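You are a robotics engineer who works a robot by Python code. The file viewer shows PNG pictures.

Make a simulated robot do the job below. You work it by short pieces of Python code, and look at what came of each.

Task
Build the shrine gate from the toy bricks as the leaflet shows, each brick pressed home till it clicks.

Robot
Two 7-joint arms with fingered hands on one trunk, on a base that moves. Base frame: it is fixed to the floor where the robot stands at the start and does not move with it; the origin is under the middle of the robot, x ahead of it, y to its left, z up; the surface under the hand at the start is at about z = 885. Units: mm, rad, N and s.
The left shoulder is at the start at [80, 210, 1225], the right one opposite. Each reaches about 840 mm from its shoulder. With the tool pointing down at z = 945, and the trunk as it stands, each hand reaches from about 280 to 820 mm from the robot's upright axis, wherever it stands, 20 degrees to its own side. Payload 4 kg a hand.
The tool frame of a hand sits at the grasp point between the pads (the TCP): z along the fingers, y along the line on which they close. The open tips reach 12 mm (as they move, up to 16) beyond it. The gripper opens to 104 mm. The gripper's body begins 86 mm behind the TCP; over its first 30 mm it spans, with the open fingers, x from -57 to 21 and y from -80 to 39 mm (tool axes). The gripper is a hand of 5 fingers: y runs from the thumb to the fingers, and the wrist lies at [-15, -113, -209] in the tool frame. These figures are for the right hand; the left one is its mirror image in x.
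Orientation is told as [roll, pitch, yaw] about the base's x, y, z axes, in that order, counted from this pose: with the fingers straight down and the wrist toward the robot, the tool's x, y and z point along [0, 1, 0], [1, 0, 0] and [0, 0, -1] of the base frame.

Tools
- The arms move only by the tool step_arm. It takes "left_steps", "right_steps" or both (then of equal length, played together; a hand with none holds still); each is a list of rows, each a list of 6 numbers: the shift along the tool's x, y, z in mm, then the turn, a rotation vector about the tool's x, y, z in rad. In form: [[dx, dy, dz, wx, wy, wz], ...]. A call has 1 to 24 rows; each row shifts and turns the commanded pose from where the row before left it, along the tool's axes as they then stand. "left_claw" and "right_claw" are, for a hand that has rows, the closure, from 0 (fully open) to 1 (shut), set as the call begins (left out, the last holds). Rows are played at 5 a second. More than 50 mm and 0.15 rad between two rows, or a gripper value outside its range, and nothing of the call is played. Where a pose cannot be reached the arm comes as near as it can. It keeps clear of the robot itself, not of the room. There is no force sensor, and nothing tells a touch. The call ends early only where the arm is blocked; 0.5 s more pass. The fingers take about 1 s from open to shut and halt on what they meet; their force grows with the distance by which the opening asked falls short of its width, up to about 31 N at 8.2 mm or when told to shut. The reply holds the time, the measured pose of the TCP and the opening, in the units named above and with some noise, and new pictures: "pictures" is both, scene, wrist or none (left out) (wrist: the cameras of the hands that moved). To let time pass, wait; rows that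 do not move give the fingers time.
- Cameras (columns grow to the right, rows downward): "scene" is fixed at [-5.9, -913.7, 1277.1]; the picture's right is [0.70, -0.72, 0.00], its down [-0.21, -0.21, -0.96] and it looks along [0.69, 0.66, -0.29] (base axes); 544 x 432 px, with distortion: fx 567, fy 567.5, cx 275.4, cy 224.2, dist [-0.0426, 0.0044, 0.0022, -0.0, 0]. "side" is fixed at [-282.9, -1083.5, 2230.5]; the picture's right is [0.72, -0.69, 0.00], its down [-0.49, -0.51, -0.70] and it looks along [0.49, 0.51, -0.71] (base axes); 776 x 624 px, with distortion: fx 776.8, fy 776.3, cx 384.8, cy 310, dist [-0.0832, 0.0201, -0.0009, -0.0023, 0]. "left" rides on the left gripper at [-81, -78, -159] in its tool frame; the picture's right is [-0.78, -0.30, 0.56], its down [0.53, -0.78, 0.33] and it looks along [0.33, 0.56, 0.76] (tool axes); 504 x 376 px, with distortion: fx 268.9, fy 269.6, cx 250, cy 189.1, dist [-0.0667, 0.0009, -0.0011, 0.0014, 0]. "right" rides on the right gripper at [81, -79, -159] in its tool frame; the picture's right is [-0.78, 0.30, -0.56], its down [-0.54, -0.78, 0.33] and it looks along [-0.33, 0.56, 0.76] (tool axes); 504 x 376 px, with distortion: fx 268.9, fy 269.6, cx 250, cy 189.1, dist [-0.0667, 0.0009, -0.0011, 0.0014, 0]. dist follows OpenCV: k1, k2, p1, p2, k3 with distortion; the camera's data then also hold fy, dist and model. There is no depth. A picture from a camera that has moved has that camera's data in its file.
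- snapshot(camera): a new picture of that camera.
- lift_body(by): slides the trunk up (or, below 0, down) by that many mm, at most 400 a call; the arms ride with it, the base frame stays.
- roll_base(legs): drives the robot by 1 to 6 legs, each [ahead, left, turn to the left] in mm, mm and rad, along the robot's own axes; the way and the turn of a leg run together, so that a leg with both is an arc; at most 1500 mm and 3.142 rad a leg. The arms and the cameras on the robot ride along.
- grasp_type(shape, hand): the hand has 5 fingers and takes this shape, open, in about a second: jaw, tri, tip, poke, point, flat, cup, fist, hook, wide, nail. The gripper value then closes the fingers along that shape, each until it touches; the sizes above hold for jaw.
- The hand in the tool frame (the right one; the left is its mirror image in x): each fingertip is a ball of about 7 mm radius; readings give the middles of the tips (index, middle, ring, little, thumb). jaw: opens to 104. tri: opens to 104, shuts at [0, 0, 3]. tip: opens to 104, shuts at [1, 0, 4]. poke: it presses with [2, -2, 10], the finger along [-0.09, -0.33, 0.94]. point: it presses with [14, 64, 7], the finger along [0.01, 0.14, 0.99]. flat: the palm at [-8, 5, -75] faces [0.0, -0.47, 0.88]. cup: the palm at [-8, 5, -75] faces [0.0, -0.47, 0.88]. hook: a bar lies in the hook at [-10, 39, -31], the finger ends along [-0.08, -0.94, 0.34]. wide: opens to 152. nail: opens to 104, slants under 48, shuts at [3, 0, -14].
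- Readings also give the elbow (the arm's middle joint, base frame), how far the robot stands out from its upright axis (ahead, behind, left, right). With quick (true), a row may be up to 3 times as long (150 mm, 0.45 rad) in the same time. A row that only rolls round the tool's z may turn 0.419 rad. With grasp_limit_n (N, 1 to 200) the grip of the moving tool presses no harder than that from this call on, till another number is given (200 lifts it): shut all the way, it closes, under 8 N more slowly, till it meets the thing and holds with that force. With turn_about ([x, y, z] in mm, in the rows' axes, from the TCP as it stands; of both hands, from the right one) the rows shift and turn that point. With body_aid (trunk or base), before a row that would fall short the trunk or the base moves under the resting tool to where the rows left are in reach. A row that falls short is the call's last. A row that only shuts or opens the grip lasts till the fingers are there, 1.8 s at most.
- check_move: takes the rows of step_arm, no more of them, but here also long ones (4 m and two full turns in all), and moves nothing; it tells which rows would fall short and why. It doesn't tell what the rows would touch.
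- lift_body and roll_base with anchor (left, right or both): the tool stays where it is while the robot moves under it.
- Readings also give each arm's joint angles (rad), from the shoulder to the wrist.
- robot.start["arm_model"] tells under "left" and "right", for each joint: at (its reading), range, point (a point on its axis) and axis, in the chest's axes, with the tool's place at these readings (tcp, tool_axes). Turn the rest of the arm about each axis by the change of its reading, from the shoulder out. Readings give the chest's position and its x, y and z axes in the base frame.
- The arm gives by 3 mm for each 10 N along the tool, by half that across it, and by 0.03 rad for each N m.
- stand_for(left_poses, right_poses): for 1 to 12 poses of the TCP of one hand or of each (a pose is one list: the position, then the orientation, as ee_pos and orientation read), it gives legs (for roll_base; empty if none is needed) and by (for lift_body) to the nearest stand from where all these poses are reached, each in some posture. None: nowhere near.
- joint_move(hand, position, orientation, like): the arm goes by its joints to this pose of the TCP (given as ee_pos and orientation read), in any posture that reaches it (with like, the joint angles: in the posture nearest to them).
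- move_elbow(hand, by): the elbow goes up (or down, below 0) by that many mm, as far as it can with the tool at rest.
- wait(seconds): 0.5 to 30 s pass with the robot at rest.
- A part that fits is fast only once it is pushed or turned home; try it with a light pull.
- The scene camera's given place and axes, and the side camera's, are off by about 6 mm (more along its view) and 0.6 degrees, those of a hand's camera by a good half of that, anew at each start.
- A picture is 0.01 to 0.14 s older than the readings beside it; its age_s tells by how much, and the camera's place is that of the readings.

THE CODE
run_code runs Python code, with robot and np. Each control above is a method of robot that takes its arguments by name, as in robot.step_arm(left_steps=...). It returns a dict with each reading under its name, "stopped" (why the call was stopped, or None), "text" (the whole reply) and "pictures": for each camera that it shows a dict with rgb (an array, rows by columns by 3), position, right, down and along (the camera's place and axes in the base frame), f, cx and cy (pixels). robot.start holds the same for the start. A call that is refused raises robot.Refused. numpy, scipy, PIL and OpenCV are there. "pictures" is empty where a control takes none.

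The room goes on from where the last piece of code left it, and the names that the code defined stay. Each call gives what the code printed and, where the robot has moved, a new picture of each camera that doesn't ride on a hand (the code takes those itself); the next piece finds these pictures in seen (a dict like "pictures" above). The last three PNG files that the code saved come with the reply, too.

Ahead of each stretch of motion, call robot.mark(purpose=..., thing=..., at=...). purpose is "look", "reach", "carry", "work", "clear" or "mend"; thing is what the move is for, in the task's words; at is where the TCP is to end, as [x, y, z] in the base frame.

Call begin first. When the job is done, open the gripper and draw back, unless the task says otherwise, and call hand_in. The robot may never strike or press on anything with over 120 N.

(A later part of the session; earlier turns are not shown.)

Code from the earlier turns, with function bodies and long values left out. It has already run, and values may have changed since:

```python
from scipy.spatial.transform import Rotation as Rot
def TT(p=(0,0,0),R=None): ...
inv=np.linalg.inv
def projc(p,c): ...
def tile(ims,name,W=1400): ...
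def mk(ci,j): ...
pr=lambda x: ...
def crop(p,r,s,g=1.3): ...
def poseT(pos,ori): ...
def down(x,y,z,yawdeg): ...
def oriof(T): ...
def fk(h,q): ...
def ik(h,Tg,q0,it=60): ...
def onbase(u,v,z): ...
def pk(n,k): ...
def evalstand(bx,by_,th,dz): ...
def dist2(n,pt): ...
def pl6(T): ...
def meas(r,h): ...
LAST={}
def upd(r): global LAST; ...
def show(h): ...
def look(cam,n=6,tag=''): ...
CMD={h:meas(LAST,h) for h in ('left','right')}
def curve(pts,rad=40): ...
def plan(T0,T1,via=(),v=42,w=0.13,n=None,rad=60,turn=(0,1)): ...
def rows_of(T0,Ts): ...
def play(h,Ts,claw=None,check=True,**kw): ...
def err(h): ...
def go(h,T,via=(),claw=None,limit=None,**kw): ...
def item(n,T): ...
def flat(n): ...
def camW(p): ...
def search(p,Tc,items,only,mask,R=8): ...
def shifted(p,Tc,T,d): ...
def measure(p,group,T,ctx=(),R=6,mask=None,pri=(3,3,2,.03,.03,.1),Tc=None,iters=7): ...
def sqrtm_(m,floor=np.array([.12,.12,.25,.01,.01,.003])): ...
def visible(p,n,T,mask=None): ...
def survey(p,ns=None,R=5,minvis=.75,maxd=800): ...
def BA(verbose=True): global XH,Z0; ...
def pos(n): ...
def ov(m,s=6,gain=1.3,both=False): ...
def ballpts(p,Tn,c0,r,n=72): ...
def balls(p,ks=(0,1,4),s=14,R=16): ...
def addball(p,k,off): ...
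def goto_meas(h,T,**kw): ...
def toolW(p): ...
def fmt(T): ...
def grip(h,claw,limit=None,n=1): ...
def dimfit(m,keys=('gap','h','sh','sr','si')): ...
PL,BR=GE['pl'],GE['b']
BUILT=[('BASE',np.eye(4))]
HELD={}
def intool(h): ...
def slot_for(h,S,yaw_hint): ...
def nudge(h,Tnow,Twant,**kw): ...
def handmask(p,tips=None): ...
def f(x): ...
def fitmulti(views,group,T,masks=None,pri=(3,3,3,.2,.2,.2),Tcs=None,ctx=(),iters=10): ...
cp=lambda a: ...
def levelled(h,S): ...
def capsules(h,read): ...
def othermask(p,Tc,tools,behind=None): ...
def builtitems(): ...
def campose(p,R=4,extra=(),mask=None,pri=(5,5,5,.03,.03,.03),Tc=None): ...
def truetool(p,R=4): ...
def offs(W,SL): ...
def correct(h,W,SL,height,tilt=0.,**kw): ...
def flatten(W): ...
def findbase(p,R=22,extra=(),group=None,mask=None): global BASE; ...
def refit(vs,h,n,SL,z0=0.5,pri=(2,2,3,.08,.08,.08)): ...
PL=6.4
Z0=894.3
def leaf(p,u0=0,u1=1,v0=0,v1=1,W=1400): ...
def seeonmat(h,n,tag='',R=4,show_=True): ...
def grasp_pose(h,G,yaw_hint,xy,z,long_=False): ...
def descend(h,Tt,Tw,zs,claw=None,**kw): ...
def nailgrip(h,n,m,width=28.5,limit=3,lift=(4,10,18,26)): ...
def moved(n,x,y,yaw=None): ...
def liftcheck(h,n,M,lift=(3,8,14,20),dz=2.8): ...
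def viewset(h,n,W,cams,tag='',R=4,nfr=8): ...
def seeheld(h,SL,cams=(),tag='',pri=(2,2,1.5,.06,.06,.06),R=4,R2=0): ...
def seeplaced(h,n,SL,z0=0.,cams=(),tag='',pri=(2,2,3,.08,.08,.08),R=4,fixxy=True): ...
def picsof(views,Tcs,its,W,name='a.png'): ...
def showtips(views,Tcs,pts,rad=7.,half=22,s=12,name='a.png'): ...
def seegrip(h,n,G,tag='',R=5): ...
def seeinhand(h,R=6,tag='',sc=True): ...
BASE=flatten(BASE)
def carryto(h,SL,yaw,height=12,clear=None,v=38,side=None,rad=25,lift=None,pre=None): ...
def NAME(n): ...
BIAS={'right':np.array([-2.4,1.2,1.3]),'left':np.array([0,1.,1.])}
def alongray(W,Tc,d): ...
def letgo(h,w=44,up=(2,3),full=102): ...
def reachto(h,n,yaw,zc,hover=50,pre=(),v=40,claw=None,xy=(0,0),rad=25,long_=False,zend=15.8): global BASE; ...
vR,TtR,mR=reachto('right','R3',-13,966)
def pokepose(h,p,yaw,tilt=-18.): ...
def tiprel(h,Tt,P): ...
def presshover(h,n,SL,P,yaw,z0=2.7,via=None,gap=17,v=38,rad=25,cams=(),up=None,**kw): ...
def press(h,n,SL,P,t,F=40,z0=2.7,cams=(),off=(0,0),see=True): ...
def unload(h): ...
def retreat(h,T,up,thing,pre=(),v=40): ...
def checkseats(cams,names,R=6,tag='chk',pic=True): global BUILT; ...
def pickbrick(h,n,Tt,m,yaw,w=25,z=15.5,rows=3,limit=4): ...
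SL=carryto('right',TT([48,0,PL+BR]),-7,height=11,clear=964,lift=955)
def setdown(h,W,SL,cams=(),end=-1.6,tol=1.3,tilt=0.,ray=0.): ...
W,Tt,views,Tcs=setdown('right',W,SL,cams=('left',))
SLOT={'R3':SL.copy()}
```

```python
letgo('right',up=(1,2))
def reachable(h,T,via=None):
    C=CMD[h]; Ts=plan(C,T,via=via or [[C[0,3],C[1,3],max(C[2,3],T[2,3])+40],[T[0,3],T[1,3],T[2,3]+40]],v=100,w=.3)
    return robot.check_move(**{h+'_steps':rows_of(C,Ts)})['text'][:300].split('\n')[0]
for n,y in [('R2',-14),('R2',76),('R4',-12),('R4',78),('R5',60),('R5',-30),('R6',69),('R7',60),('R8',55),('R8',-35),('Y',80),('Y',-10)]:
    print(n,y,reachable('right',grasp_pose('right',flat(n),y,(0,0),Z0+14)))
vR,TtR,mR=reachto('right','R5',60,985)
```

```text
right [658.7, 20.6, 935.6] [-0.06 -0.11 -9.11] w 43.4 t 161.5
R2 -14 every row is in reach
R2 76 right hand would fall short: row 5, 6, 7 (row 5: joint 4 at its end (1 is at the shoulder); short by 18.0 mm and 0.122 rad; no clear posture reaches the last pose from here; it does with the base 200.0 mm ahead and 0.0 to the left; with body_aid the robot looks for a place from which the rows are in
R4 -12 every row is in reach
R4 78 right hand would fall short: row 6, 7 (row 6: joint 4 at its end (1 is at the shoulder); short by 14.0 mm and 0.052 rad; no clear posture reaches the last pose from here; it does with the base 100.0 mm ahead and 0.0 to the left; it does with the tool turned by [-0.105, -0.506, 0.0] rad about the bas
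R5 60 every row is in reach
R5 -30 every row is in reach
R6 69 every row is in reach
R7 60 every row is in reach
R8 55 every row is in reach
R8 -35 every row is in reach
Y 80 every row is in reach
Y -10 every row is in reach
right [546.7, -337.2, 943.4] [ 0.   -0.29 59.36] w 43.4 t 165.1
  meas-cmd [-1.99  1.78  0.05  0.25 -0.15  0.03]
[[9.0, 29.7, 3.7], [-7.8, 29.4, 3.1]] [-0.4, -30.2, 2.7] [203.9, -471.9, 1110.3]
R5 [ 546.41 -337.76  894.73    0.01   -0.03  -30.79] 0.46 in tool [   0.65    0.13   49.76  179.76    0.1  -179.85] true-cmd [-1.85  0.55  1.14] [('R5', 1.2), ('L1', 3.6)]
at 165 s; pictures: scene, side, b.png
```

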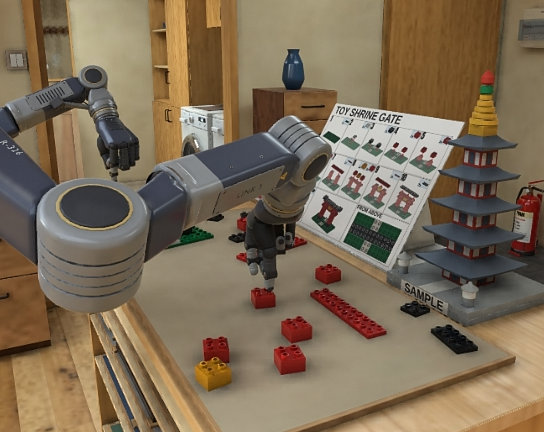

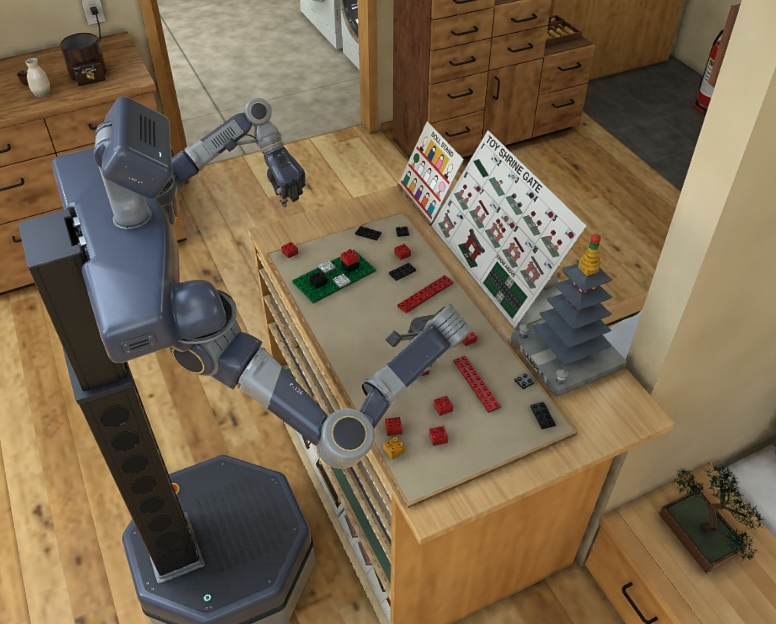

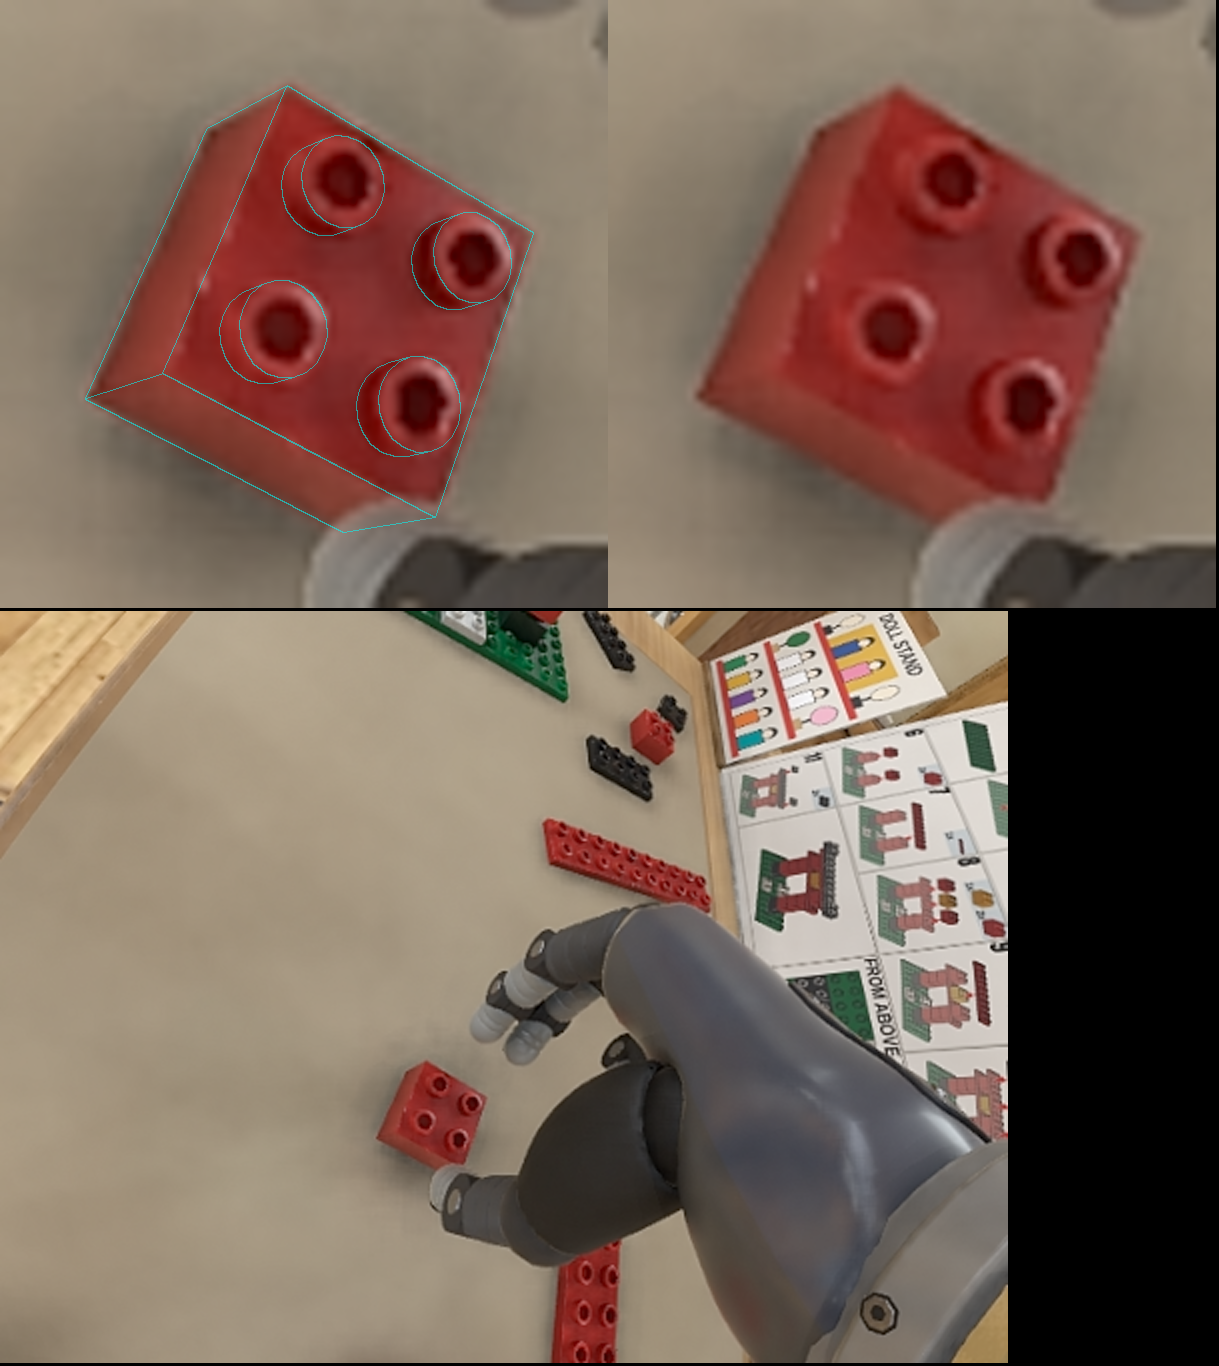

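```python
def setbuilt(n,dz=0.):
    global BUILT
    BUILT[:]=[(a,b) for a,b in BUILT if a!=n]+[(n,TT([0,0,dz])@SLOT[n])]
def unbuilt(n): BUILT[:]=[(a,b) for a,b in BUILT if a!=n]
vl=look('left',tag='R3rel'); findbase(vl,R=8)
W,_,views,Tcs=seeplaced('left','R3',SLOT['R3'],z0=2.8,tag='R3rel'); setbuilt('R3',2.9)
T=grasp_pose('left',flat('R1'),-95,(0,0),Z0+50); T[:3,3]-=BIAS['left']
robot.mark(purpose='reach',thing='red brick',at=[float(T[0,3]),float(T[1,3]),Z0+15.5])
r=upd(robot.grasp_type(shape='tri',hand='left'))
r=go('left',T,via=[[T[0,3]+8,T[1,3]+10,972]],claw=1-44/102,v=24); print(r['left_fingertips'],r['left_elbow'])
v,Tt,m=seeonmat('left','R1',tag='preR1'); BASE=flatten(BASE)
tile([ov(m,8,both=True),crop(v,[0,0,504,376],2)],'b.png')
```

```text
BASE [609.83  26.15 896.03  -0.01   0.    -6.74] 0.42
seen [ 0.46  0.08  3.05  1.09  0.   -0.3 ] [0.22 0.51 0.33] [0.27] basefit [0.38]
   left [3.12 0.47 0.72] 0.1 [0.28]
true-cmd [-1.19 -0.56  1.02]
left [589.2, 176.1, 944.3] [ -0.11  -0.11 -95.  ] w 42.8 t 167.9
  meas-cmd [-1.34  0.45  0.77 -0.1   0.12 -0.09]
[[-7.7, 28.2, 3.8], [8.4, 28.7, 4.4], [25.2, -7.6, -55.0], [36.3, -8.2, -61.7], [-0.2, -29.4, 2.7]] [357.2, 399.5, 1039.3]
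R1 [588.56 175.93 894.76  -0.01  -0.05  -4.84] 0.43 in tool [ -0.44  -0.13  51.05 179.96   0.28   0.14] true-cmd [-1.35  0.08  2.27] [('R1', 1.4)]
at 168 s; pictures: scene, side, a.png, b.png
```

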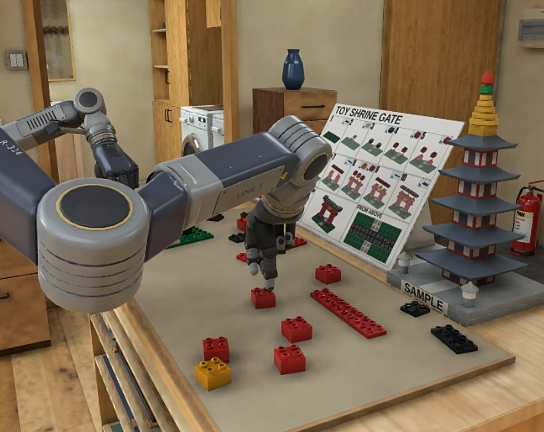

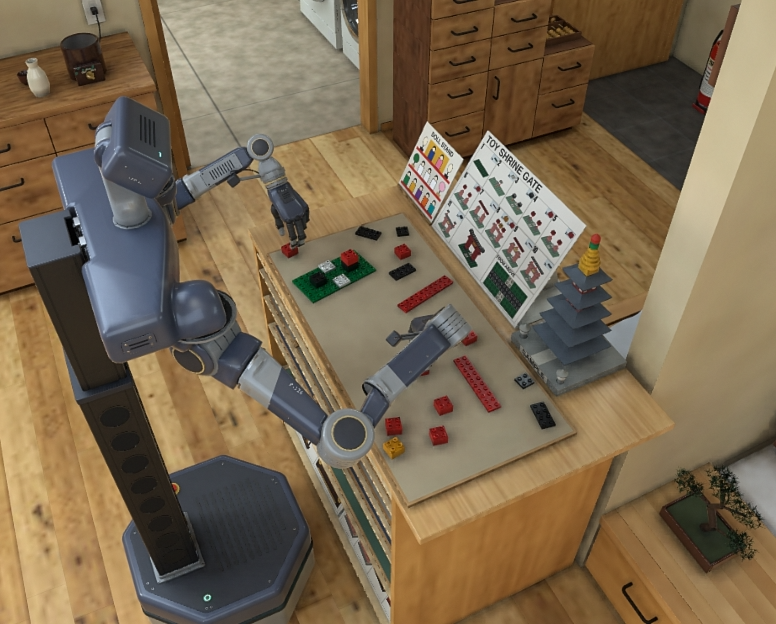

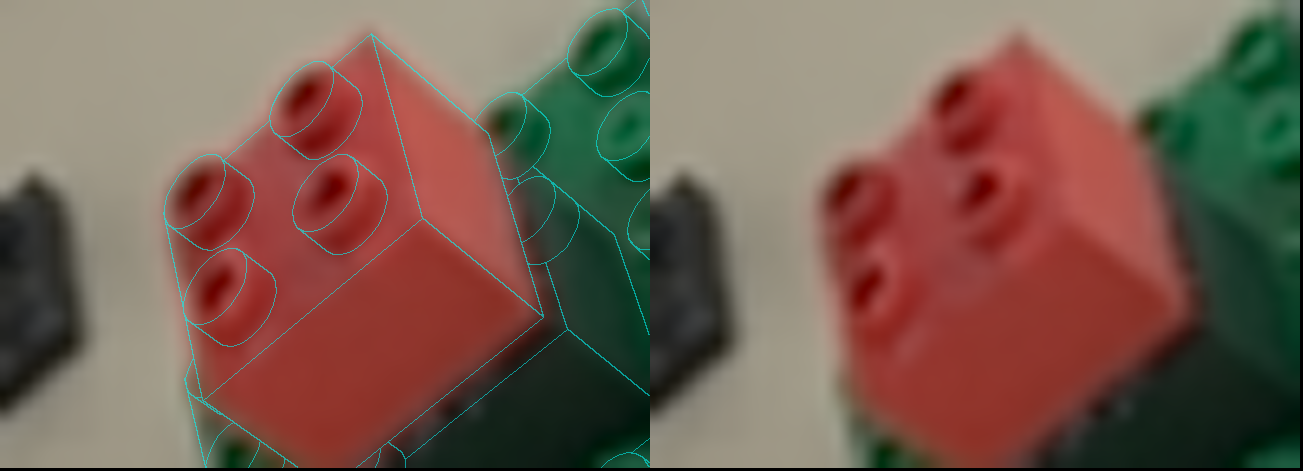

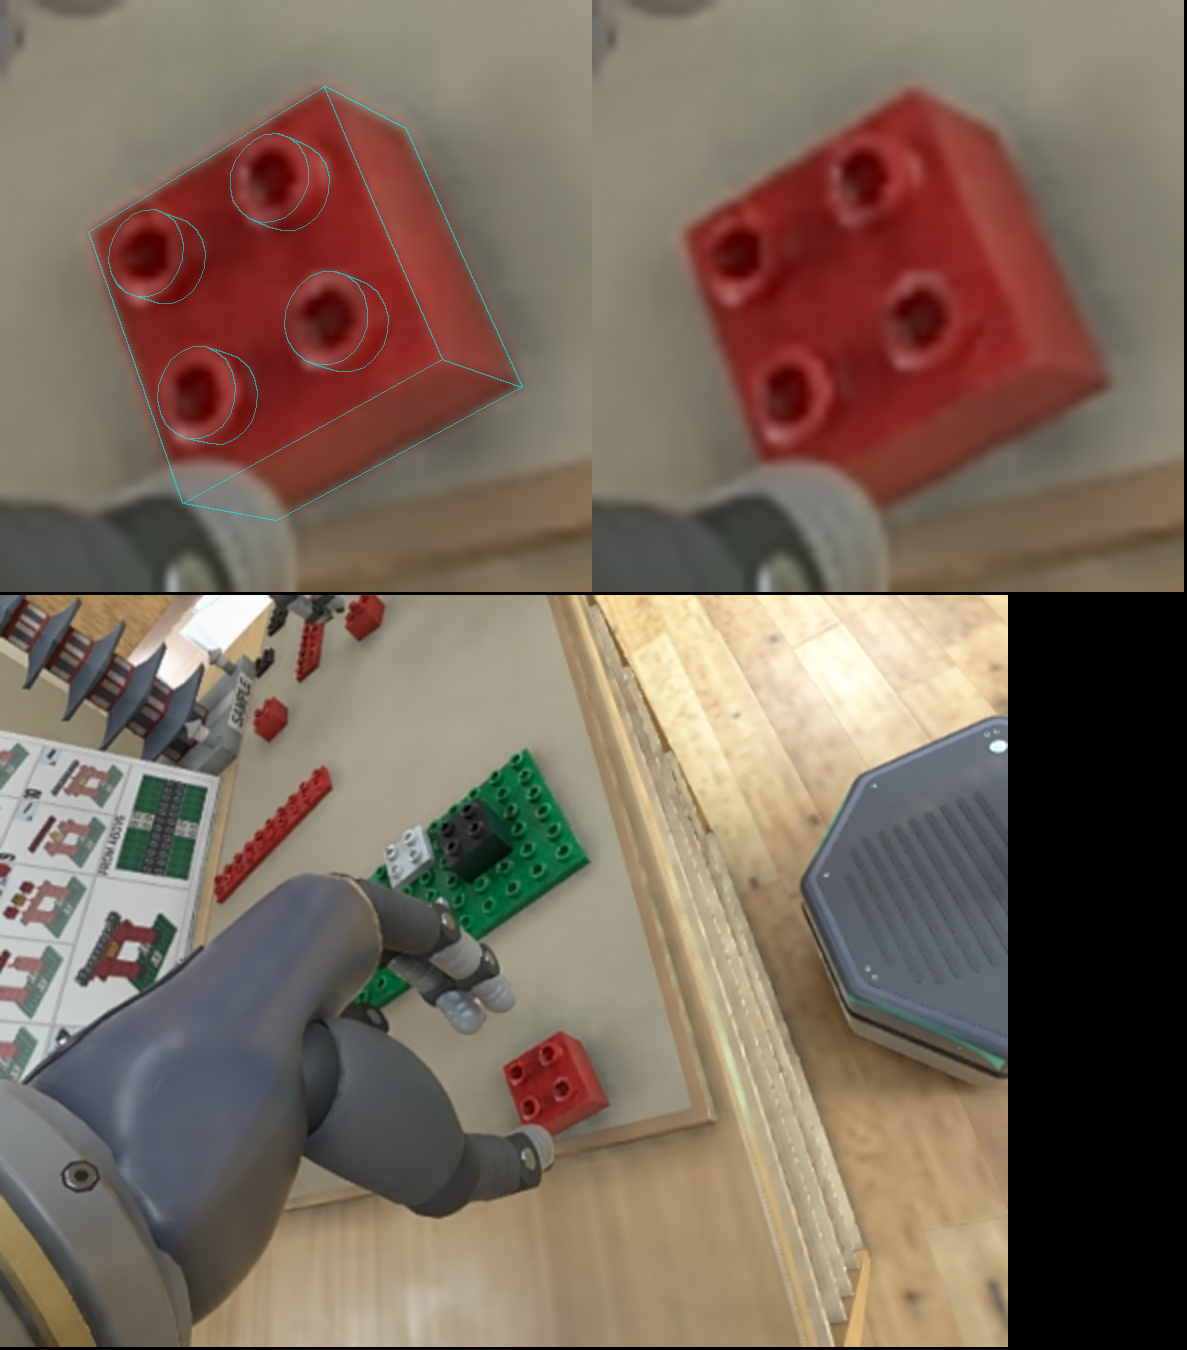

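```python
v,Tt,mm=pickbrick('left','R1',Tt,m,-95,z=16.2)
```

```text
left [589.0, 174.6, 909.3] [ -0.17  -0.11 -95.  ] w 42.8 t 168.9
left [589.1, 174.7, 909.7] [ -0.11  -0.11 -95.  ] w 28.7 t 170.5
  tips [[-8.8, 20.1, 4.3], [8.4, 21.4, 3.1]] [-0.1, -21.0, 2.9] err [-0.78 -0.76  1.01 -0.06  0.35  0.06]
held [  1.72  -0.15  16.33 178.94   1.1    1.77] 0.45 [0.15 0.18 0.26] moved [ 0.32 -1.3  -0.4  -1.03 -0.77 -1.78]
at 171 s; pictures: scene, side, a.png
```

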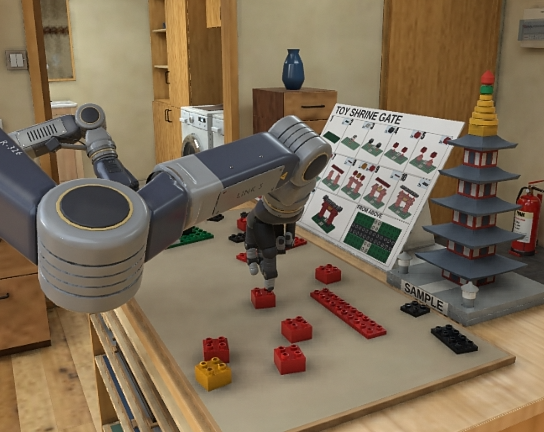

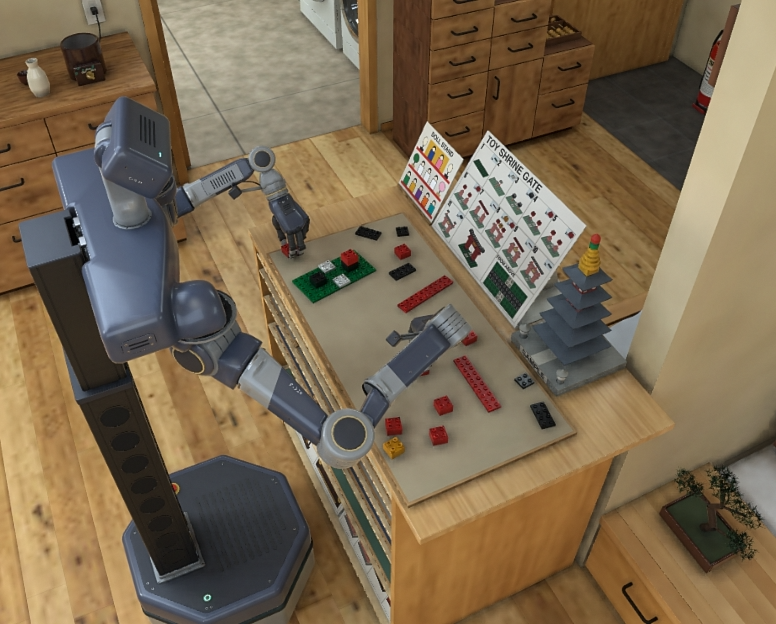

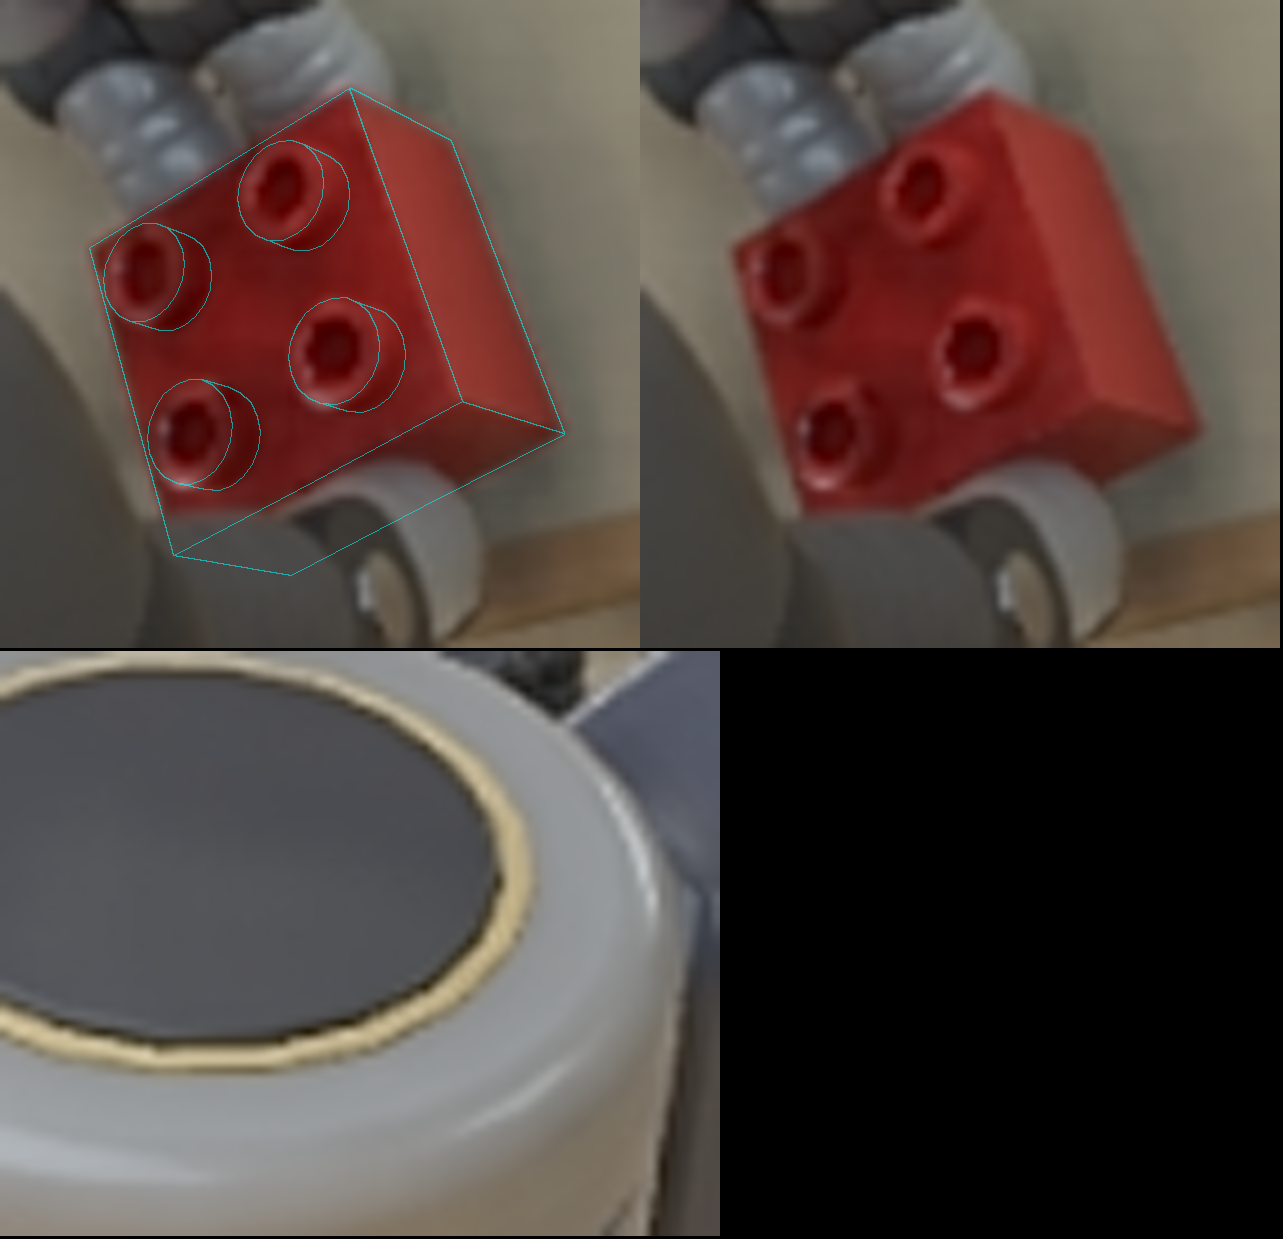

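```python
SL=carryto('left',TT([-48,0,PL+BR]),-97,height=11,clear=962,lift=955,v=28,rad=20)
W,Tt,views,Tcs=seeheld('left',SL,cams=('right',) if False else (),tag='R1h',R2=6)
```

```text
left [561.1, 30.4, 949.0] [ -0.11  -0.11 -95.  ] w 28.7 t 172.8
  meas-cmd [-0.84 -1.09  2.52 -0.1   0.12 -0.02]
[[-8.8, 20.1, 4.3], [8.4, 21.4, 3.1]] [-0.1, -21.0, 2.9] [412.2, 357.4, 1031.8]
predicted [-1.07 -3.13 11.25 -1.02 -0.66  0.14] basefit [0.42]
seen [-1.71 -2.41 12.09 -0.23  0.11  0.36] [0.14 0.16 0.26] [0.32] in tool [  1.1   -0.88  15.49 179.72   0.32   1.55]
true-cmd [-2.81 -2.71  1.46]
at 173 s; pictures: scene, side, a.png
```

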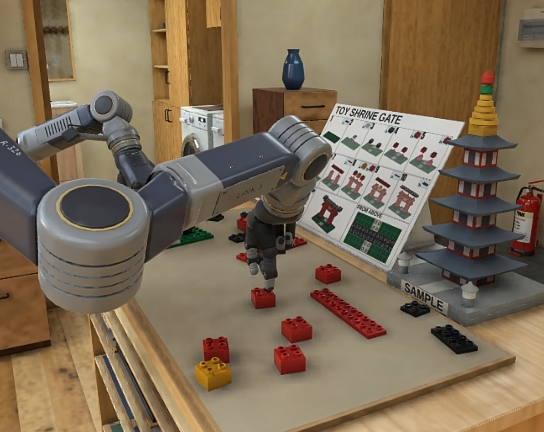

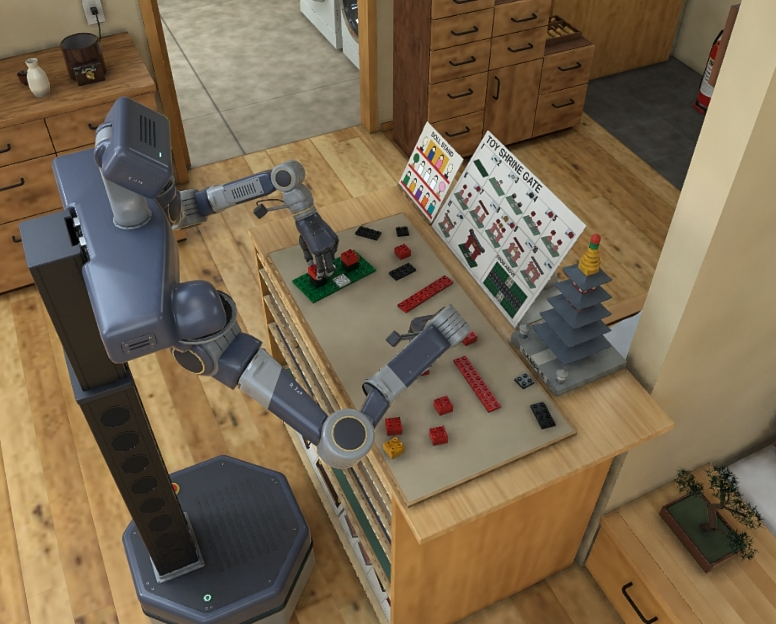

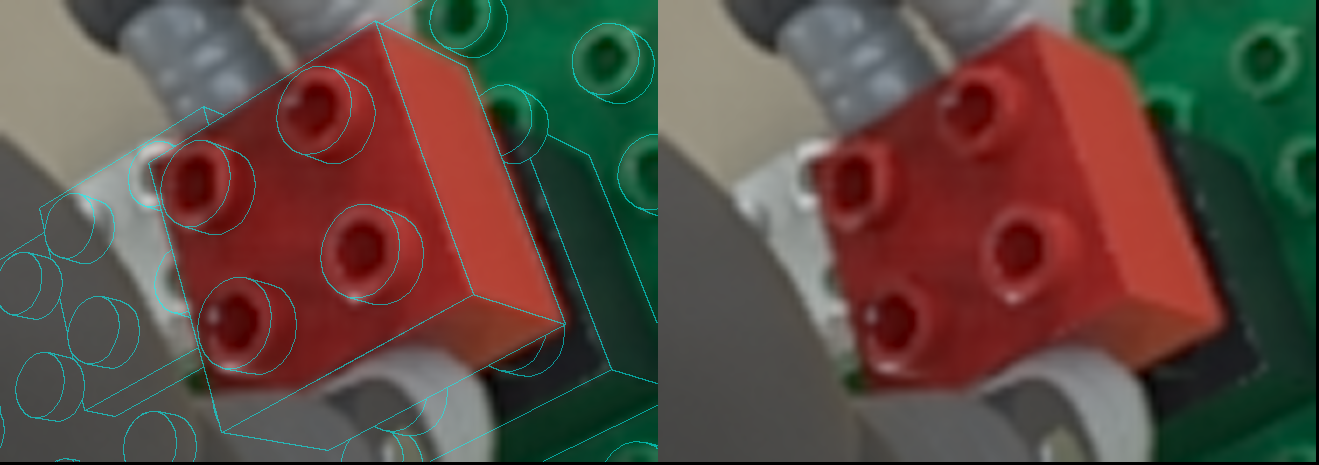

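```python
W=alongray(W,Tcs[0],.6)
W,Tt,views,Tcs=setdown('left',W,SL,ray=.5); SLOT['R1']=SL.copy()
```

```text
left [563.6, 33.4, 942.7] [ -0.29   0.   -95.51] w 28.5 t 173.7
predicted [-0.    0.62  5.54 -0.39 -0.07 -0.15] basefit [0.42]
seen [-0.5   0.39  5.71 -1.2  -0.78  1.01] [0.12 0.18 0.22] [0.35] in tool [  0.59  -0.66  15.33 178.9    1.03   0.4 ]
true-cmd [-2.57 -2.29  0.91]
left [563.8, 32.7, 937.8] [ -0.29  -0.11 -95.63] w 28.5 t 174.9
[[-9.1, 19.9, 3.4], [8.4, 21.4, 3.1]] [-0.5, -21.9, 2.9] [-0.11 -1.06  4.22 -0.09  0.3  -0.29]
seen [ 0.88 -0.74  2.11 -0.43 -0.79 -0.22] [0.14 0.22 0.29] [0.39] basefit [0.44]
   left [ 3.8  -0.61 -0.72] 0.13 [0.4]
true-cmd [-1.98 -3.4   3.13]
in tool [  1.02  -0.69  14.25 179.61   1.     1.69]
at 175 s; pictures: scene, side, a.png
```

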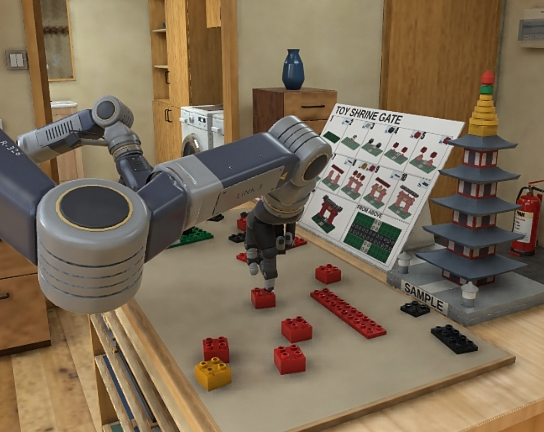

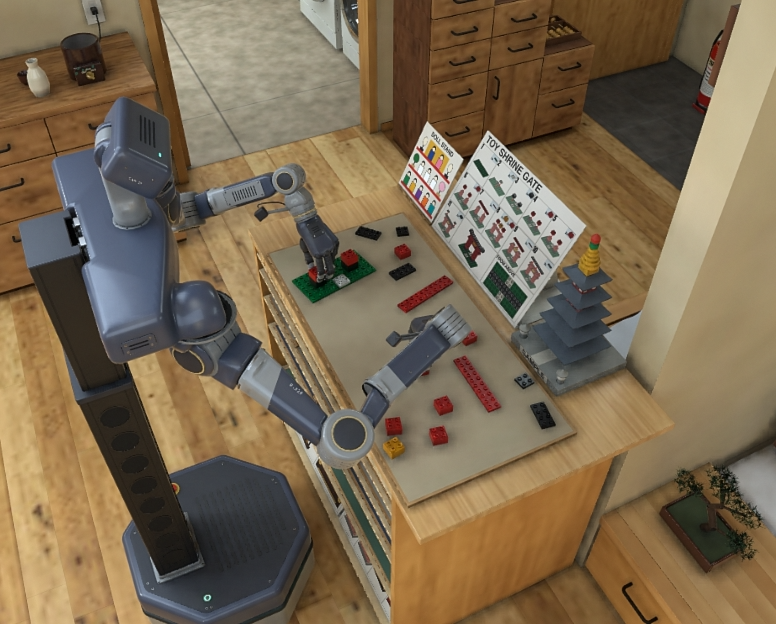

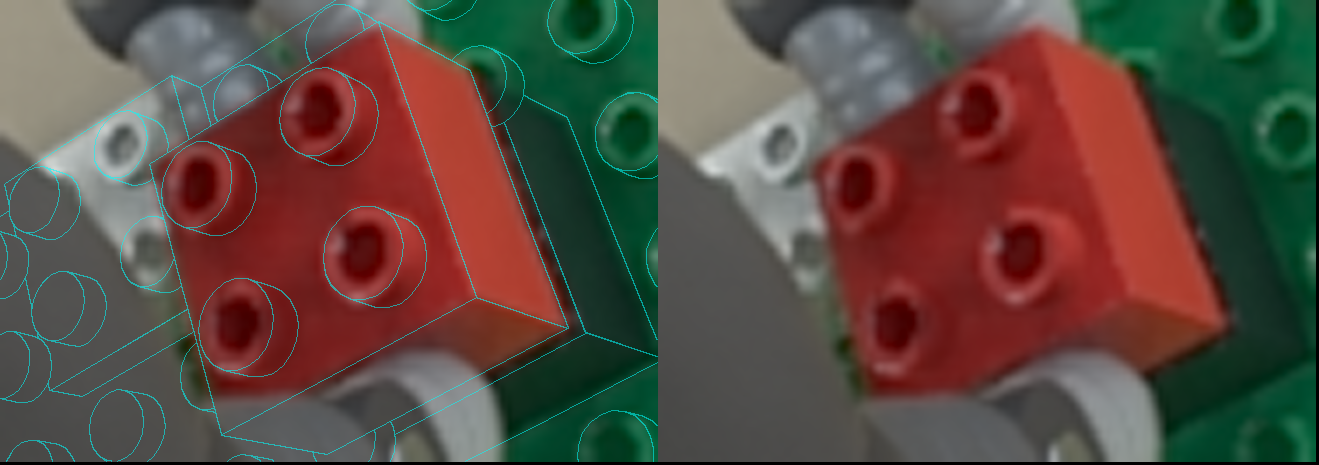

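```python
C=CMD['left']; robot.mark(purpose='clear',thing='red brick',at=[float(C[0,3]),float(C[1,3]),985.])
letgo('left',up=(1,2))
C=CMD['left']; T=TT(C[:3,3]+[0,3,46],C[:3,:3]@Rot.from_euler('x',-9,degrees=True).as_matrix())
r=go('left',T,v=20,turn=(.45,1))
vl=look('left',tag='R1rel'); findbase(vl,R=6)
W,_,views,Tcs=seeplaced('left','R1',SLOT['R1'],z0=3,tag='R1rel')
r=upd(robot.grasp_type(shape='poke',hand='left')); print(r['left_fingertips'])
```

```text
left [564.4, 33.8, 936.1] [ -0.4    0.   -95.51] w 38.4 t 175.8
left [564.9, 35.4, 983.8] [ -0.11  -9.   -95.57] w 43.1 t 177.0
  meas-cmd [ 0.99 -1.36  2.22  0.02  0.11 -0.25]
BASE [609.97  27.93 897.07  -0.19   0.02  -6.86] 0.47
seen [ 0.8  -1.08  1.75 -0.33 -0.6  -0.11] [0.15 0.24 0.3 ] [0.34] basefit [0.41]
   left [ 3.44 -0.02 -0.55] 0.12 [0.35]
true-cmd [-1.12 -0.45  1.12]
[[-1.1, 6.2, 5.7], [8.6, -2.6, -43.3], [24.9, -6.8, -52.1], [37.4, -7.7, -55.9], [-11.1, 0.9, -37.1]]
at 179 s; pictures: scene, side, a.png
```

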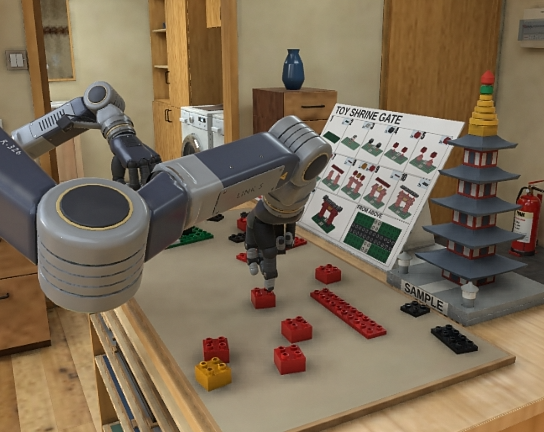

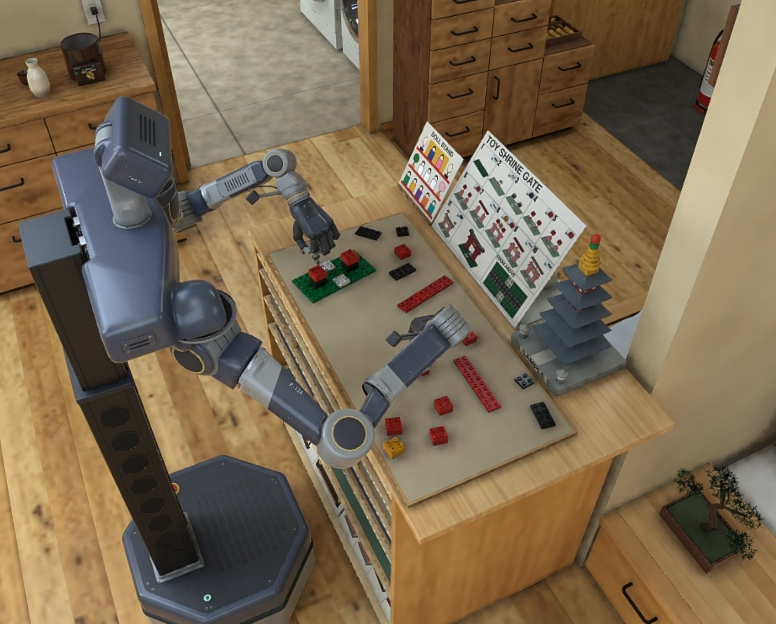

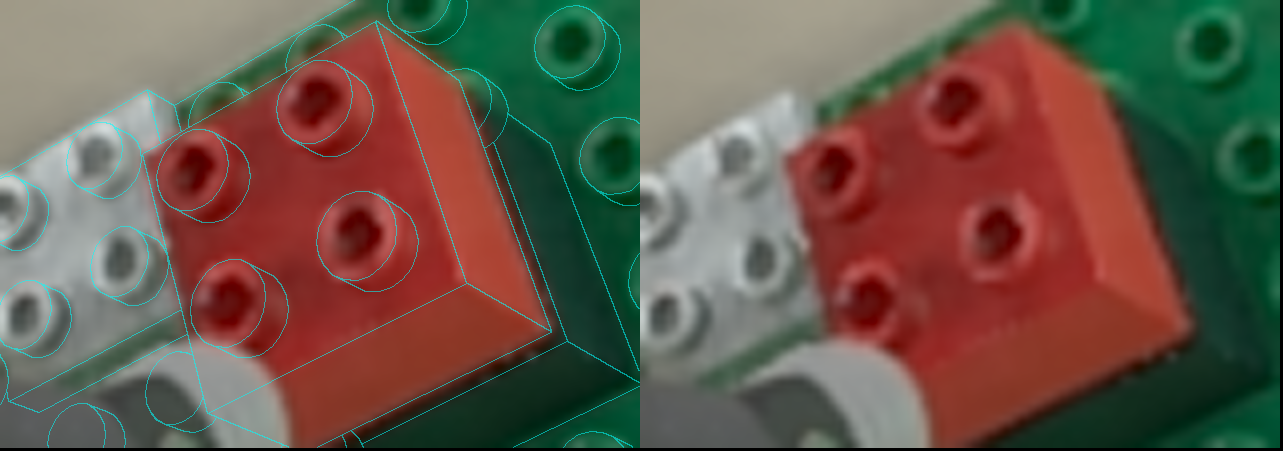

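```python
LAST['left_fingertips'][0]=[-2,1,2.9]
BIAS['left']=np.array([-1.5,-0.7,1.8])
P=[-48,0,PL+2*BR]
W,Tt,t,views,Tcs=presshover('left','R1',SLOT['R1'],P,-95,z0=3.2,via=[],v=15,w=.07)
if np.hypot(*t[:2])<4 and 14<t[2]<27:
    W,Tt,t,views,Tcs=press('left','R1',SLOT['R1'],P,t,F=38,z0=3.2,off=(-.5,-.3)); print(LAST['left_fingertips'][0])
```

```text
left [565.1, 36.0, 961.9] [  0.   -18.28 -95.11] w 0.0 t 179.8
  meas-cmd [-0.87 -0.03  1.5  -0.28  0.02 -0.11]
[-2.4, -0.3, 3.8] [359.9, 351.2, 994.5]
seen [ 0.39 -0.13  3.26  0.36 -0.7  -0.04] [0.14 0.22 0.26] [0.38] basefit [0.44]
   left [ 3.59 -0.07 -0.24] 0.13 [0.4]
true-cmd [-1.44 -0.74  1.92]
tip rel [-0.39  0.92 19.07]
left [565.2, 33.8, 948.4] [  0.29 -19.19 -94.94] w 0.0 t 181.6
  meas-cmd [-0.37  0.64 14.84 -1.21 -0.17  0.15]
seen [ 0.47 -0.48 -0.42  0.81  0.66 -0.48] [0.17 0.28 0.3 ] [0.44] basefit [0.43]
   left [0.14 0.19 0.72] 0.13 [0.45]
true-cmd [-1.6   0.34 15.21]
tip rel [-0.55  0.37  6.11]
[-2.2, -1.4, 2.8]
at 182 s; pictures: scene, side, a.png
```

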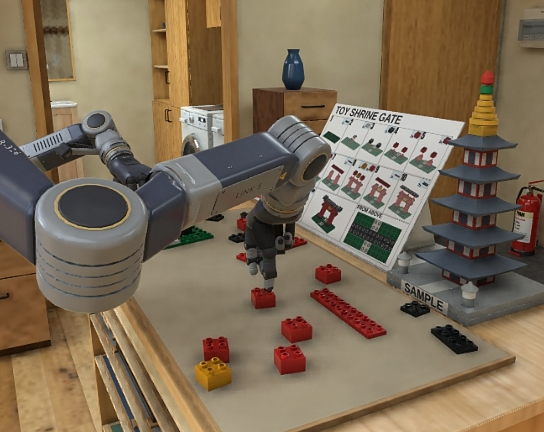

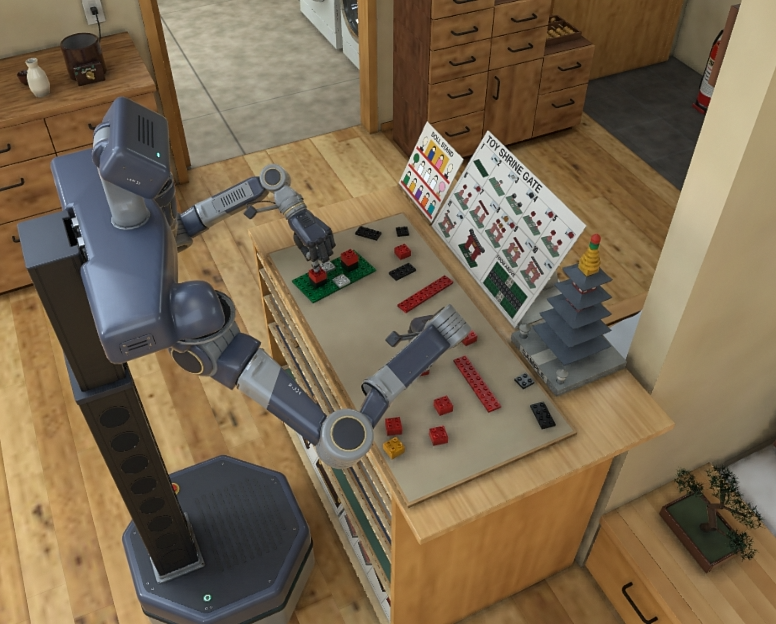

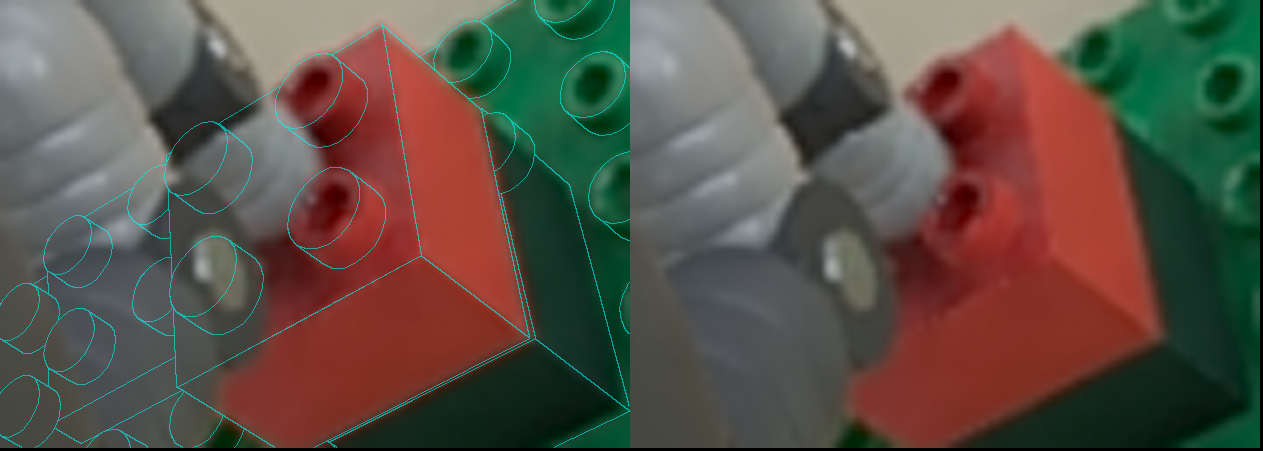

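```python
def presstop(h,n,P,yaw=-95,F=36,z0=3.0,off=(-.4,-.3),**kw):
    unbuilt(n)
    W,Tt,t,views,Tcs=presshover(h,n,SLOT[n],P,yaw,z0=z0,**kw); o=offs(W,SLOT[n])
    if np.hypot(*t[:2])<4.5 and 13<t[2]<28 and np.hypot(o[0],o[1])<2.2 and o[2]<5.5 and abs(o[5])<3:
        out=press(h,n,SLOT[n],P,t,F=F,z0=z0,off=off); setbuilt(n); return out
    print('NOT PRESSED'); return W,Tt,t,views,Tcs
setbuilt('R1')
r=play('left',unload('left'),check=False)
out=presstop('left','R3',[48,0,PL+2*BR],up=976,v=26,rad=15)
```

```text
left [661.0, 26.4, 960.8] [ -0.06 -18.33 -95.05] w 0.0 t 185.4
  meas-cmd [-0.24  1.17  0.18 -0.33  0.08 -0.07]
[-1.9, 1.5, 3.5] [437.1, 334.2, 1037.9]
seen [ 0.55 -0.48  2.77  0.56 -0.22  0.07] [0.16 0.28 0.34] [0.43] basefit [0.4]
   left [3.54 0.16 0.16] 0.14 [0.45]
true-cmd [-2.13  0.62  1.35]
tip rel [-0.83  1.24 19.57]
left [661.9, 22.8, 948.1] [  0.4  -19.14 -95.  ] w 0.0 t 187.2
  meas-cmd [ 0.55  0.73 14.08 -1.17 -0.28  0.13]
seen [ 0.42 -0.06 -0.21  1.72  0.24 -0.21] [0.2  0.33 0.35] [0.45] basefit [0.39]
   left [-0.02  0.17  0.8 ] 0.14 [0.47]
true-cmd [-1.25  1.24 13.91]
tip rel [-0.06  0.97  5.75]
at 187 s; pictures: scene, side, a.png
```

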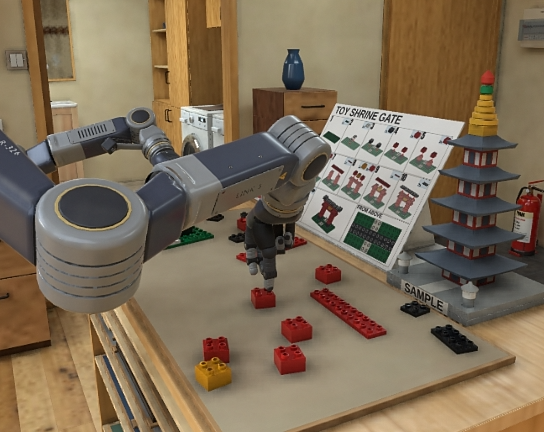

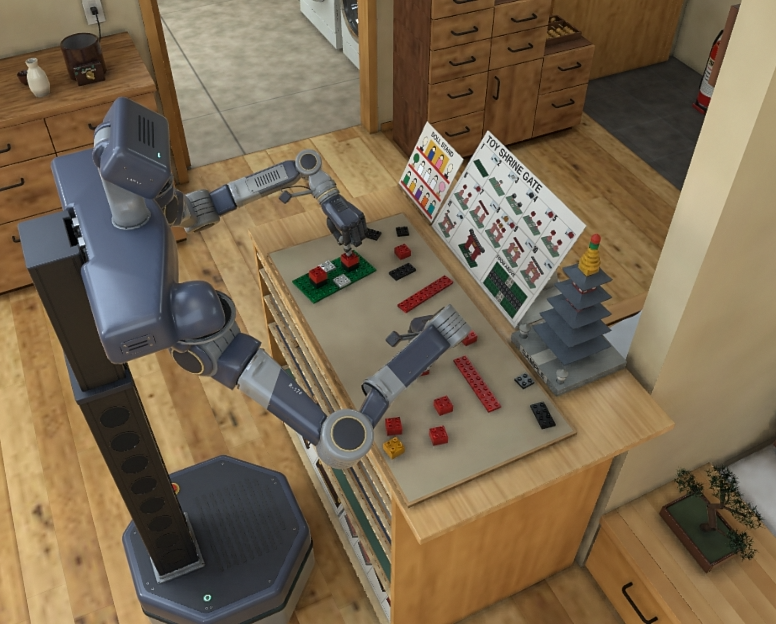

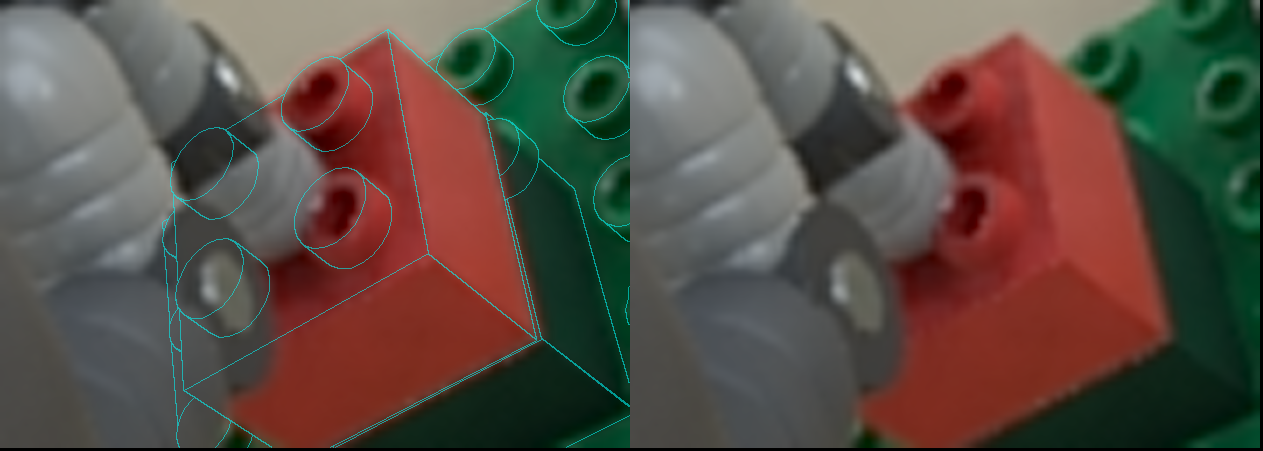

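```python
WAITL=down(640,240,1005,-95)
r=retreat('left',WAITL,995,'red brick')
vs=checkseats(['left'],['B1','B2','R1','R3']); import shutil; shutil.copy('a.png','c.png')
v,Tt,mm=pickbrick('right','R5',TtR,mR,60,w=24.5,z=16.2)
```

```text
left [639.5, 239.5, 1006.0] [  0.11  -0.17 -94.88] w 0.0 t 191.3
[390.0, 419.8, 1099.3]
BASE [610.19  24.01 895.44  -0.06  -0.11  -6.14] 0.36
   left B1 [-0.84 -0.24 -0.14] 0.54 [0.35]
   left B2 [-0.12 -0.04 -0.22] 0.51 [0.31]
   left R1 [-0.04  0.09  0.16] 0.12 [0.28]
   left R3 [-0.21  0.16  0.92] 0.13 [0.28]
right [547.6, -336.5, 910.5] [-0.06  0.34 59.42] w 43.4 t 192.5
right [547.6, -336.6, 910.8] [-0.06  0.34 59.42] w 29.0 t 194.1
  tips [[7.7, 20.9, 4.5], [-8.3, 20.4, 4.7]] [-0.4, -21.5, 2.6] err [-0.87  1.37  1.01 -0.07  0.05  0.24]
held [  -0.84   -0.32   16.13  179.19    1.07 -179.36] 0.56 [0.24 0.27 0.44] moved [-0.39  1.78 -0.22 -1.13 -1.06 -0.46]
at 194 s; pictures: scene, side, c.png, a.png
```

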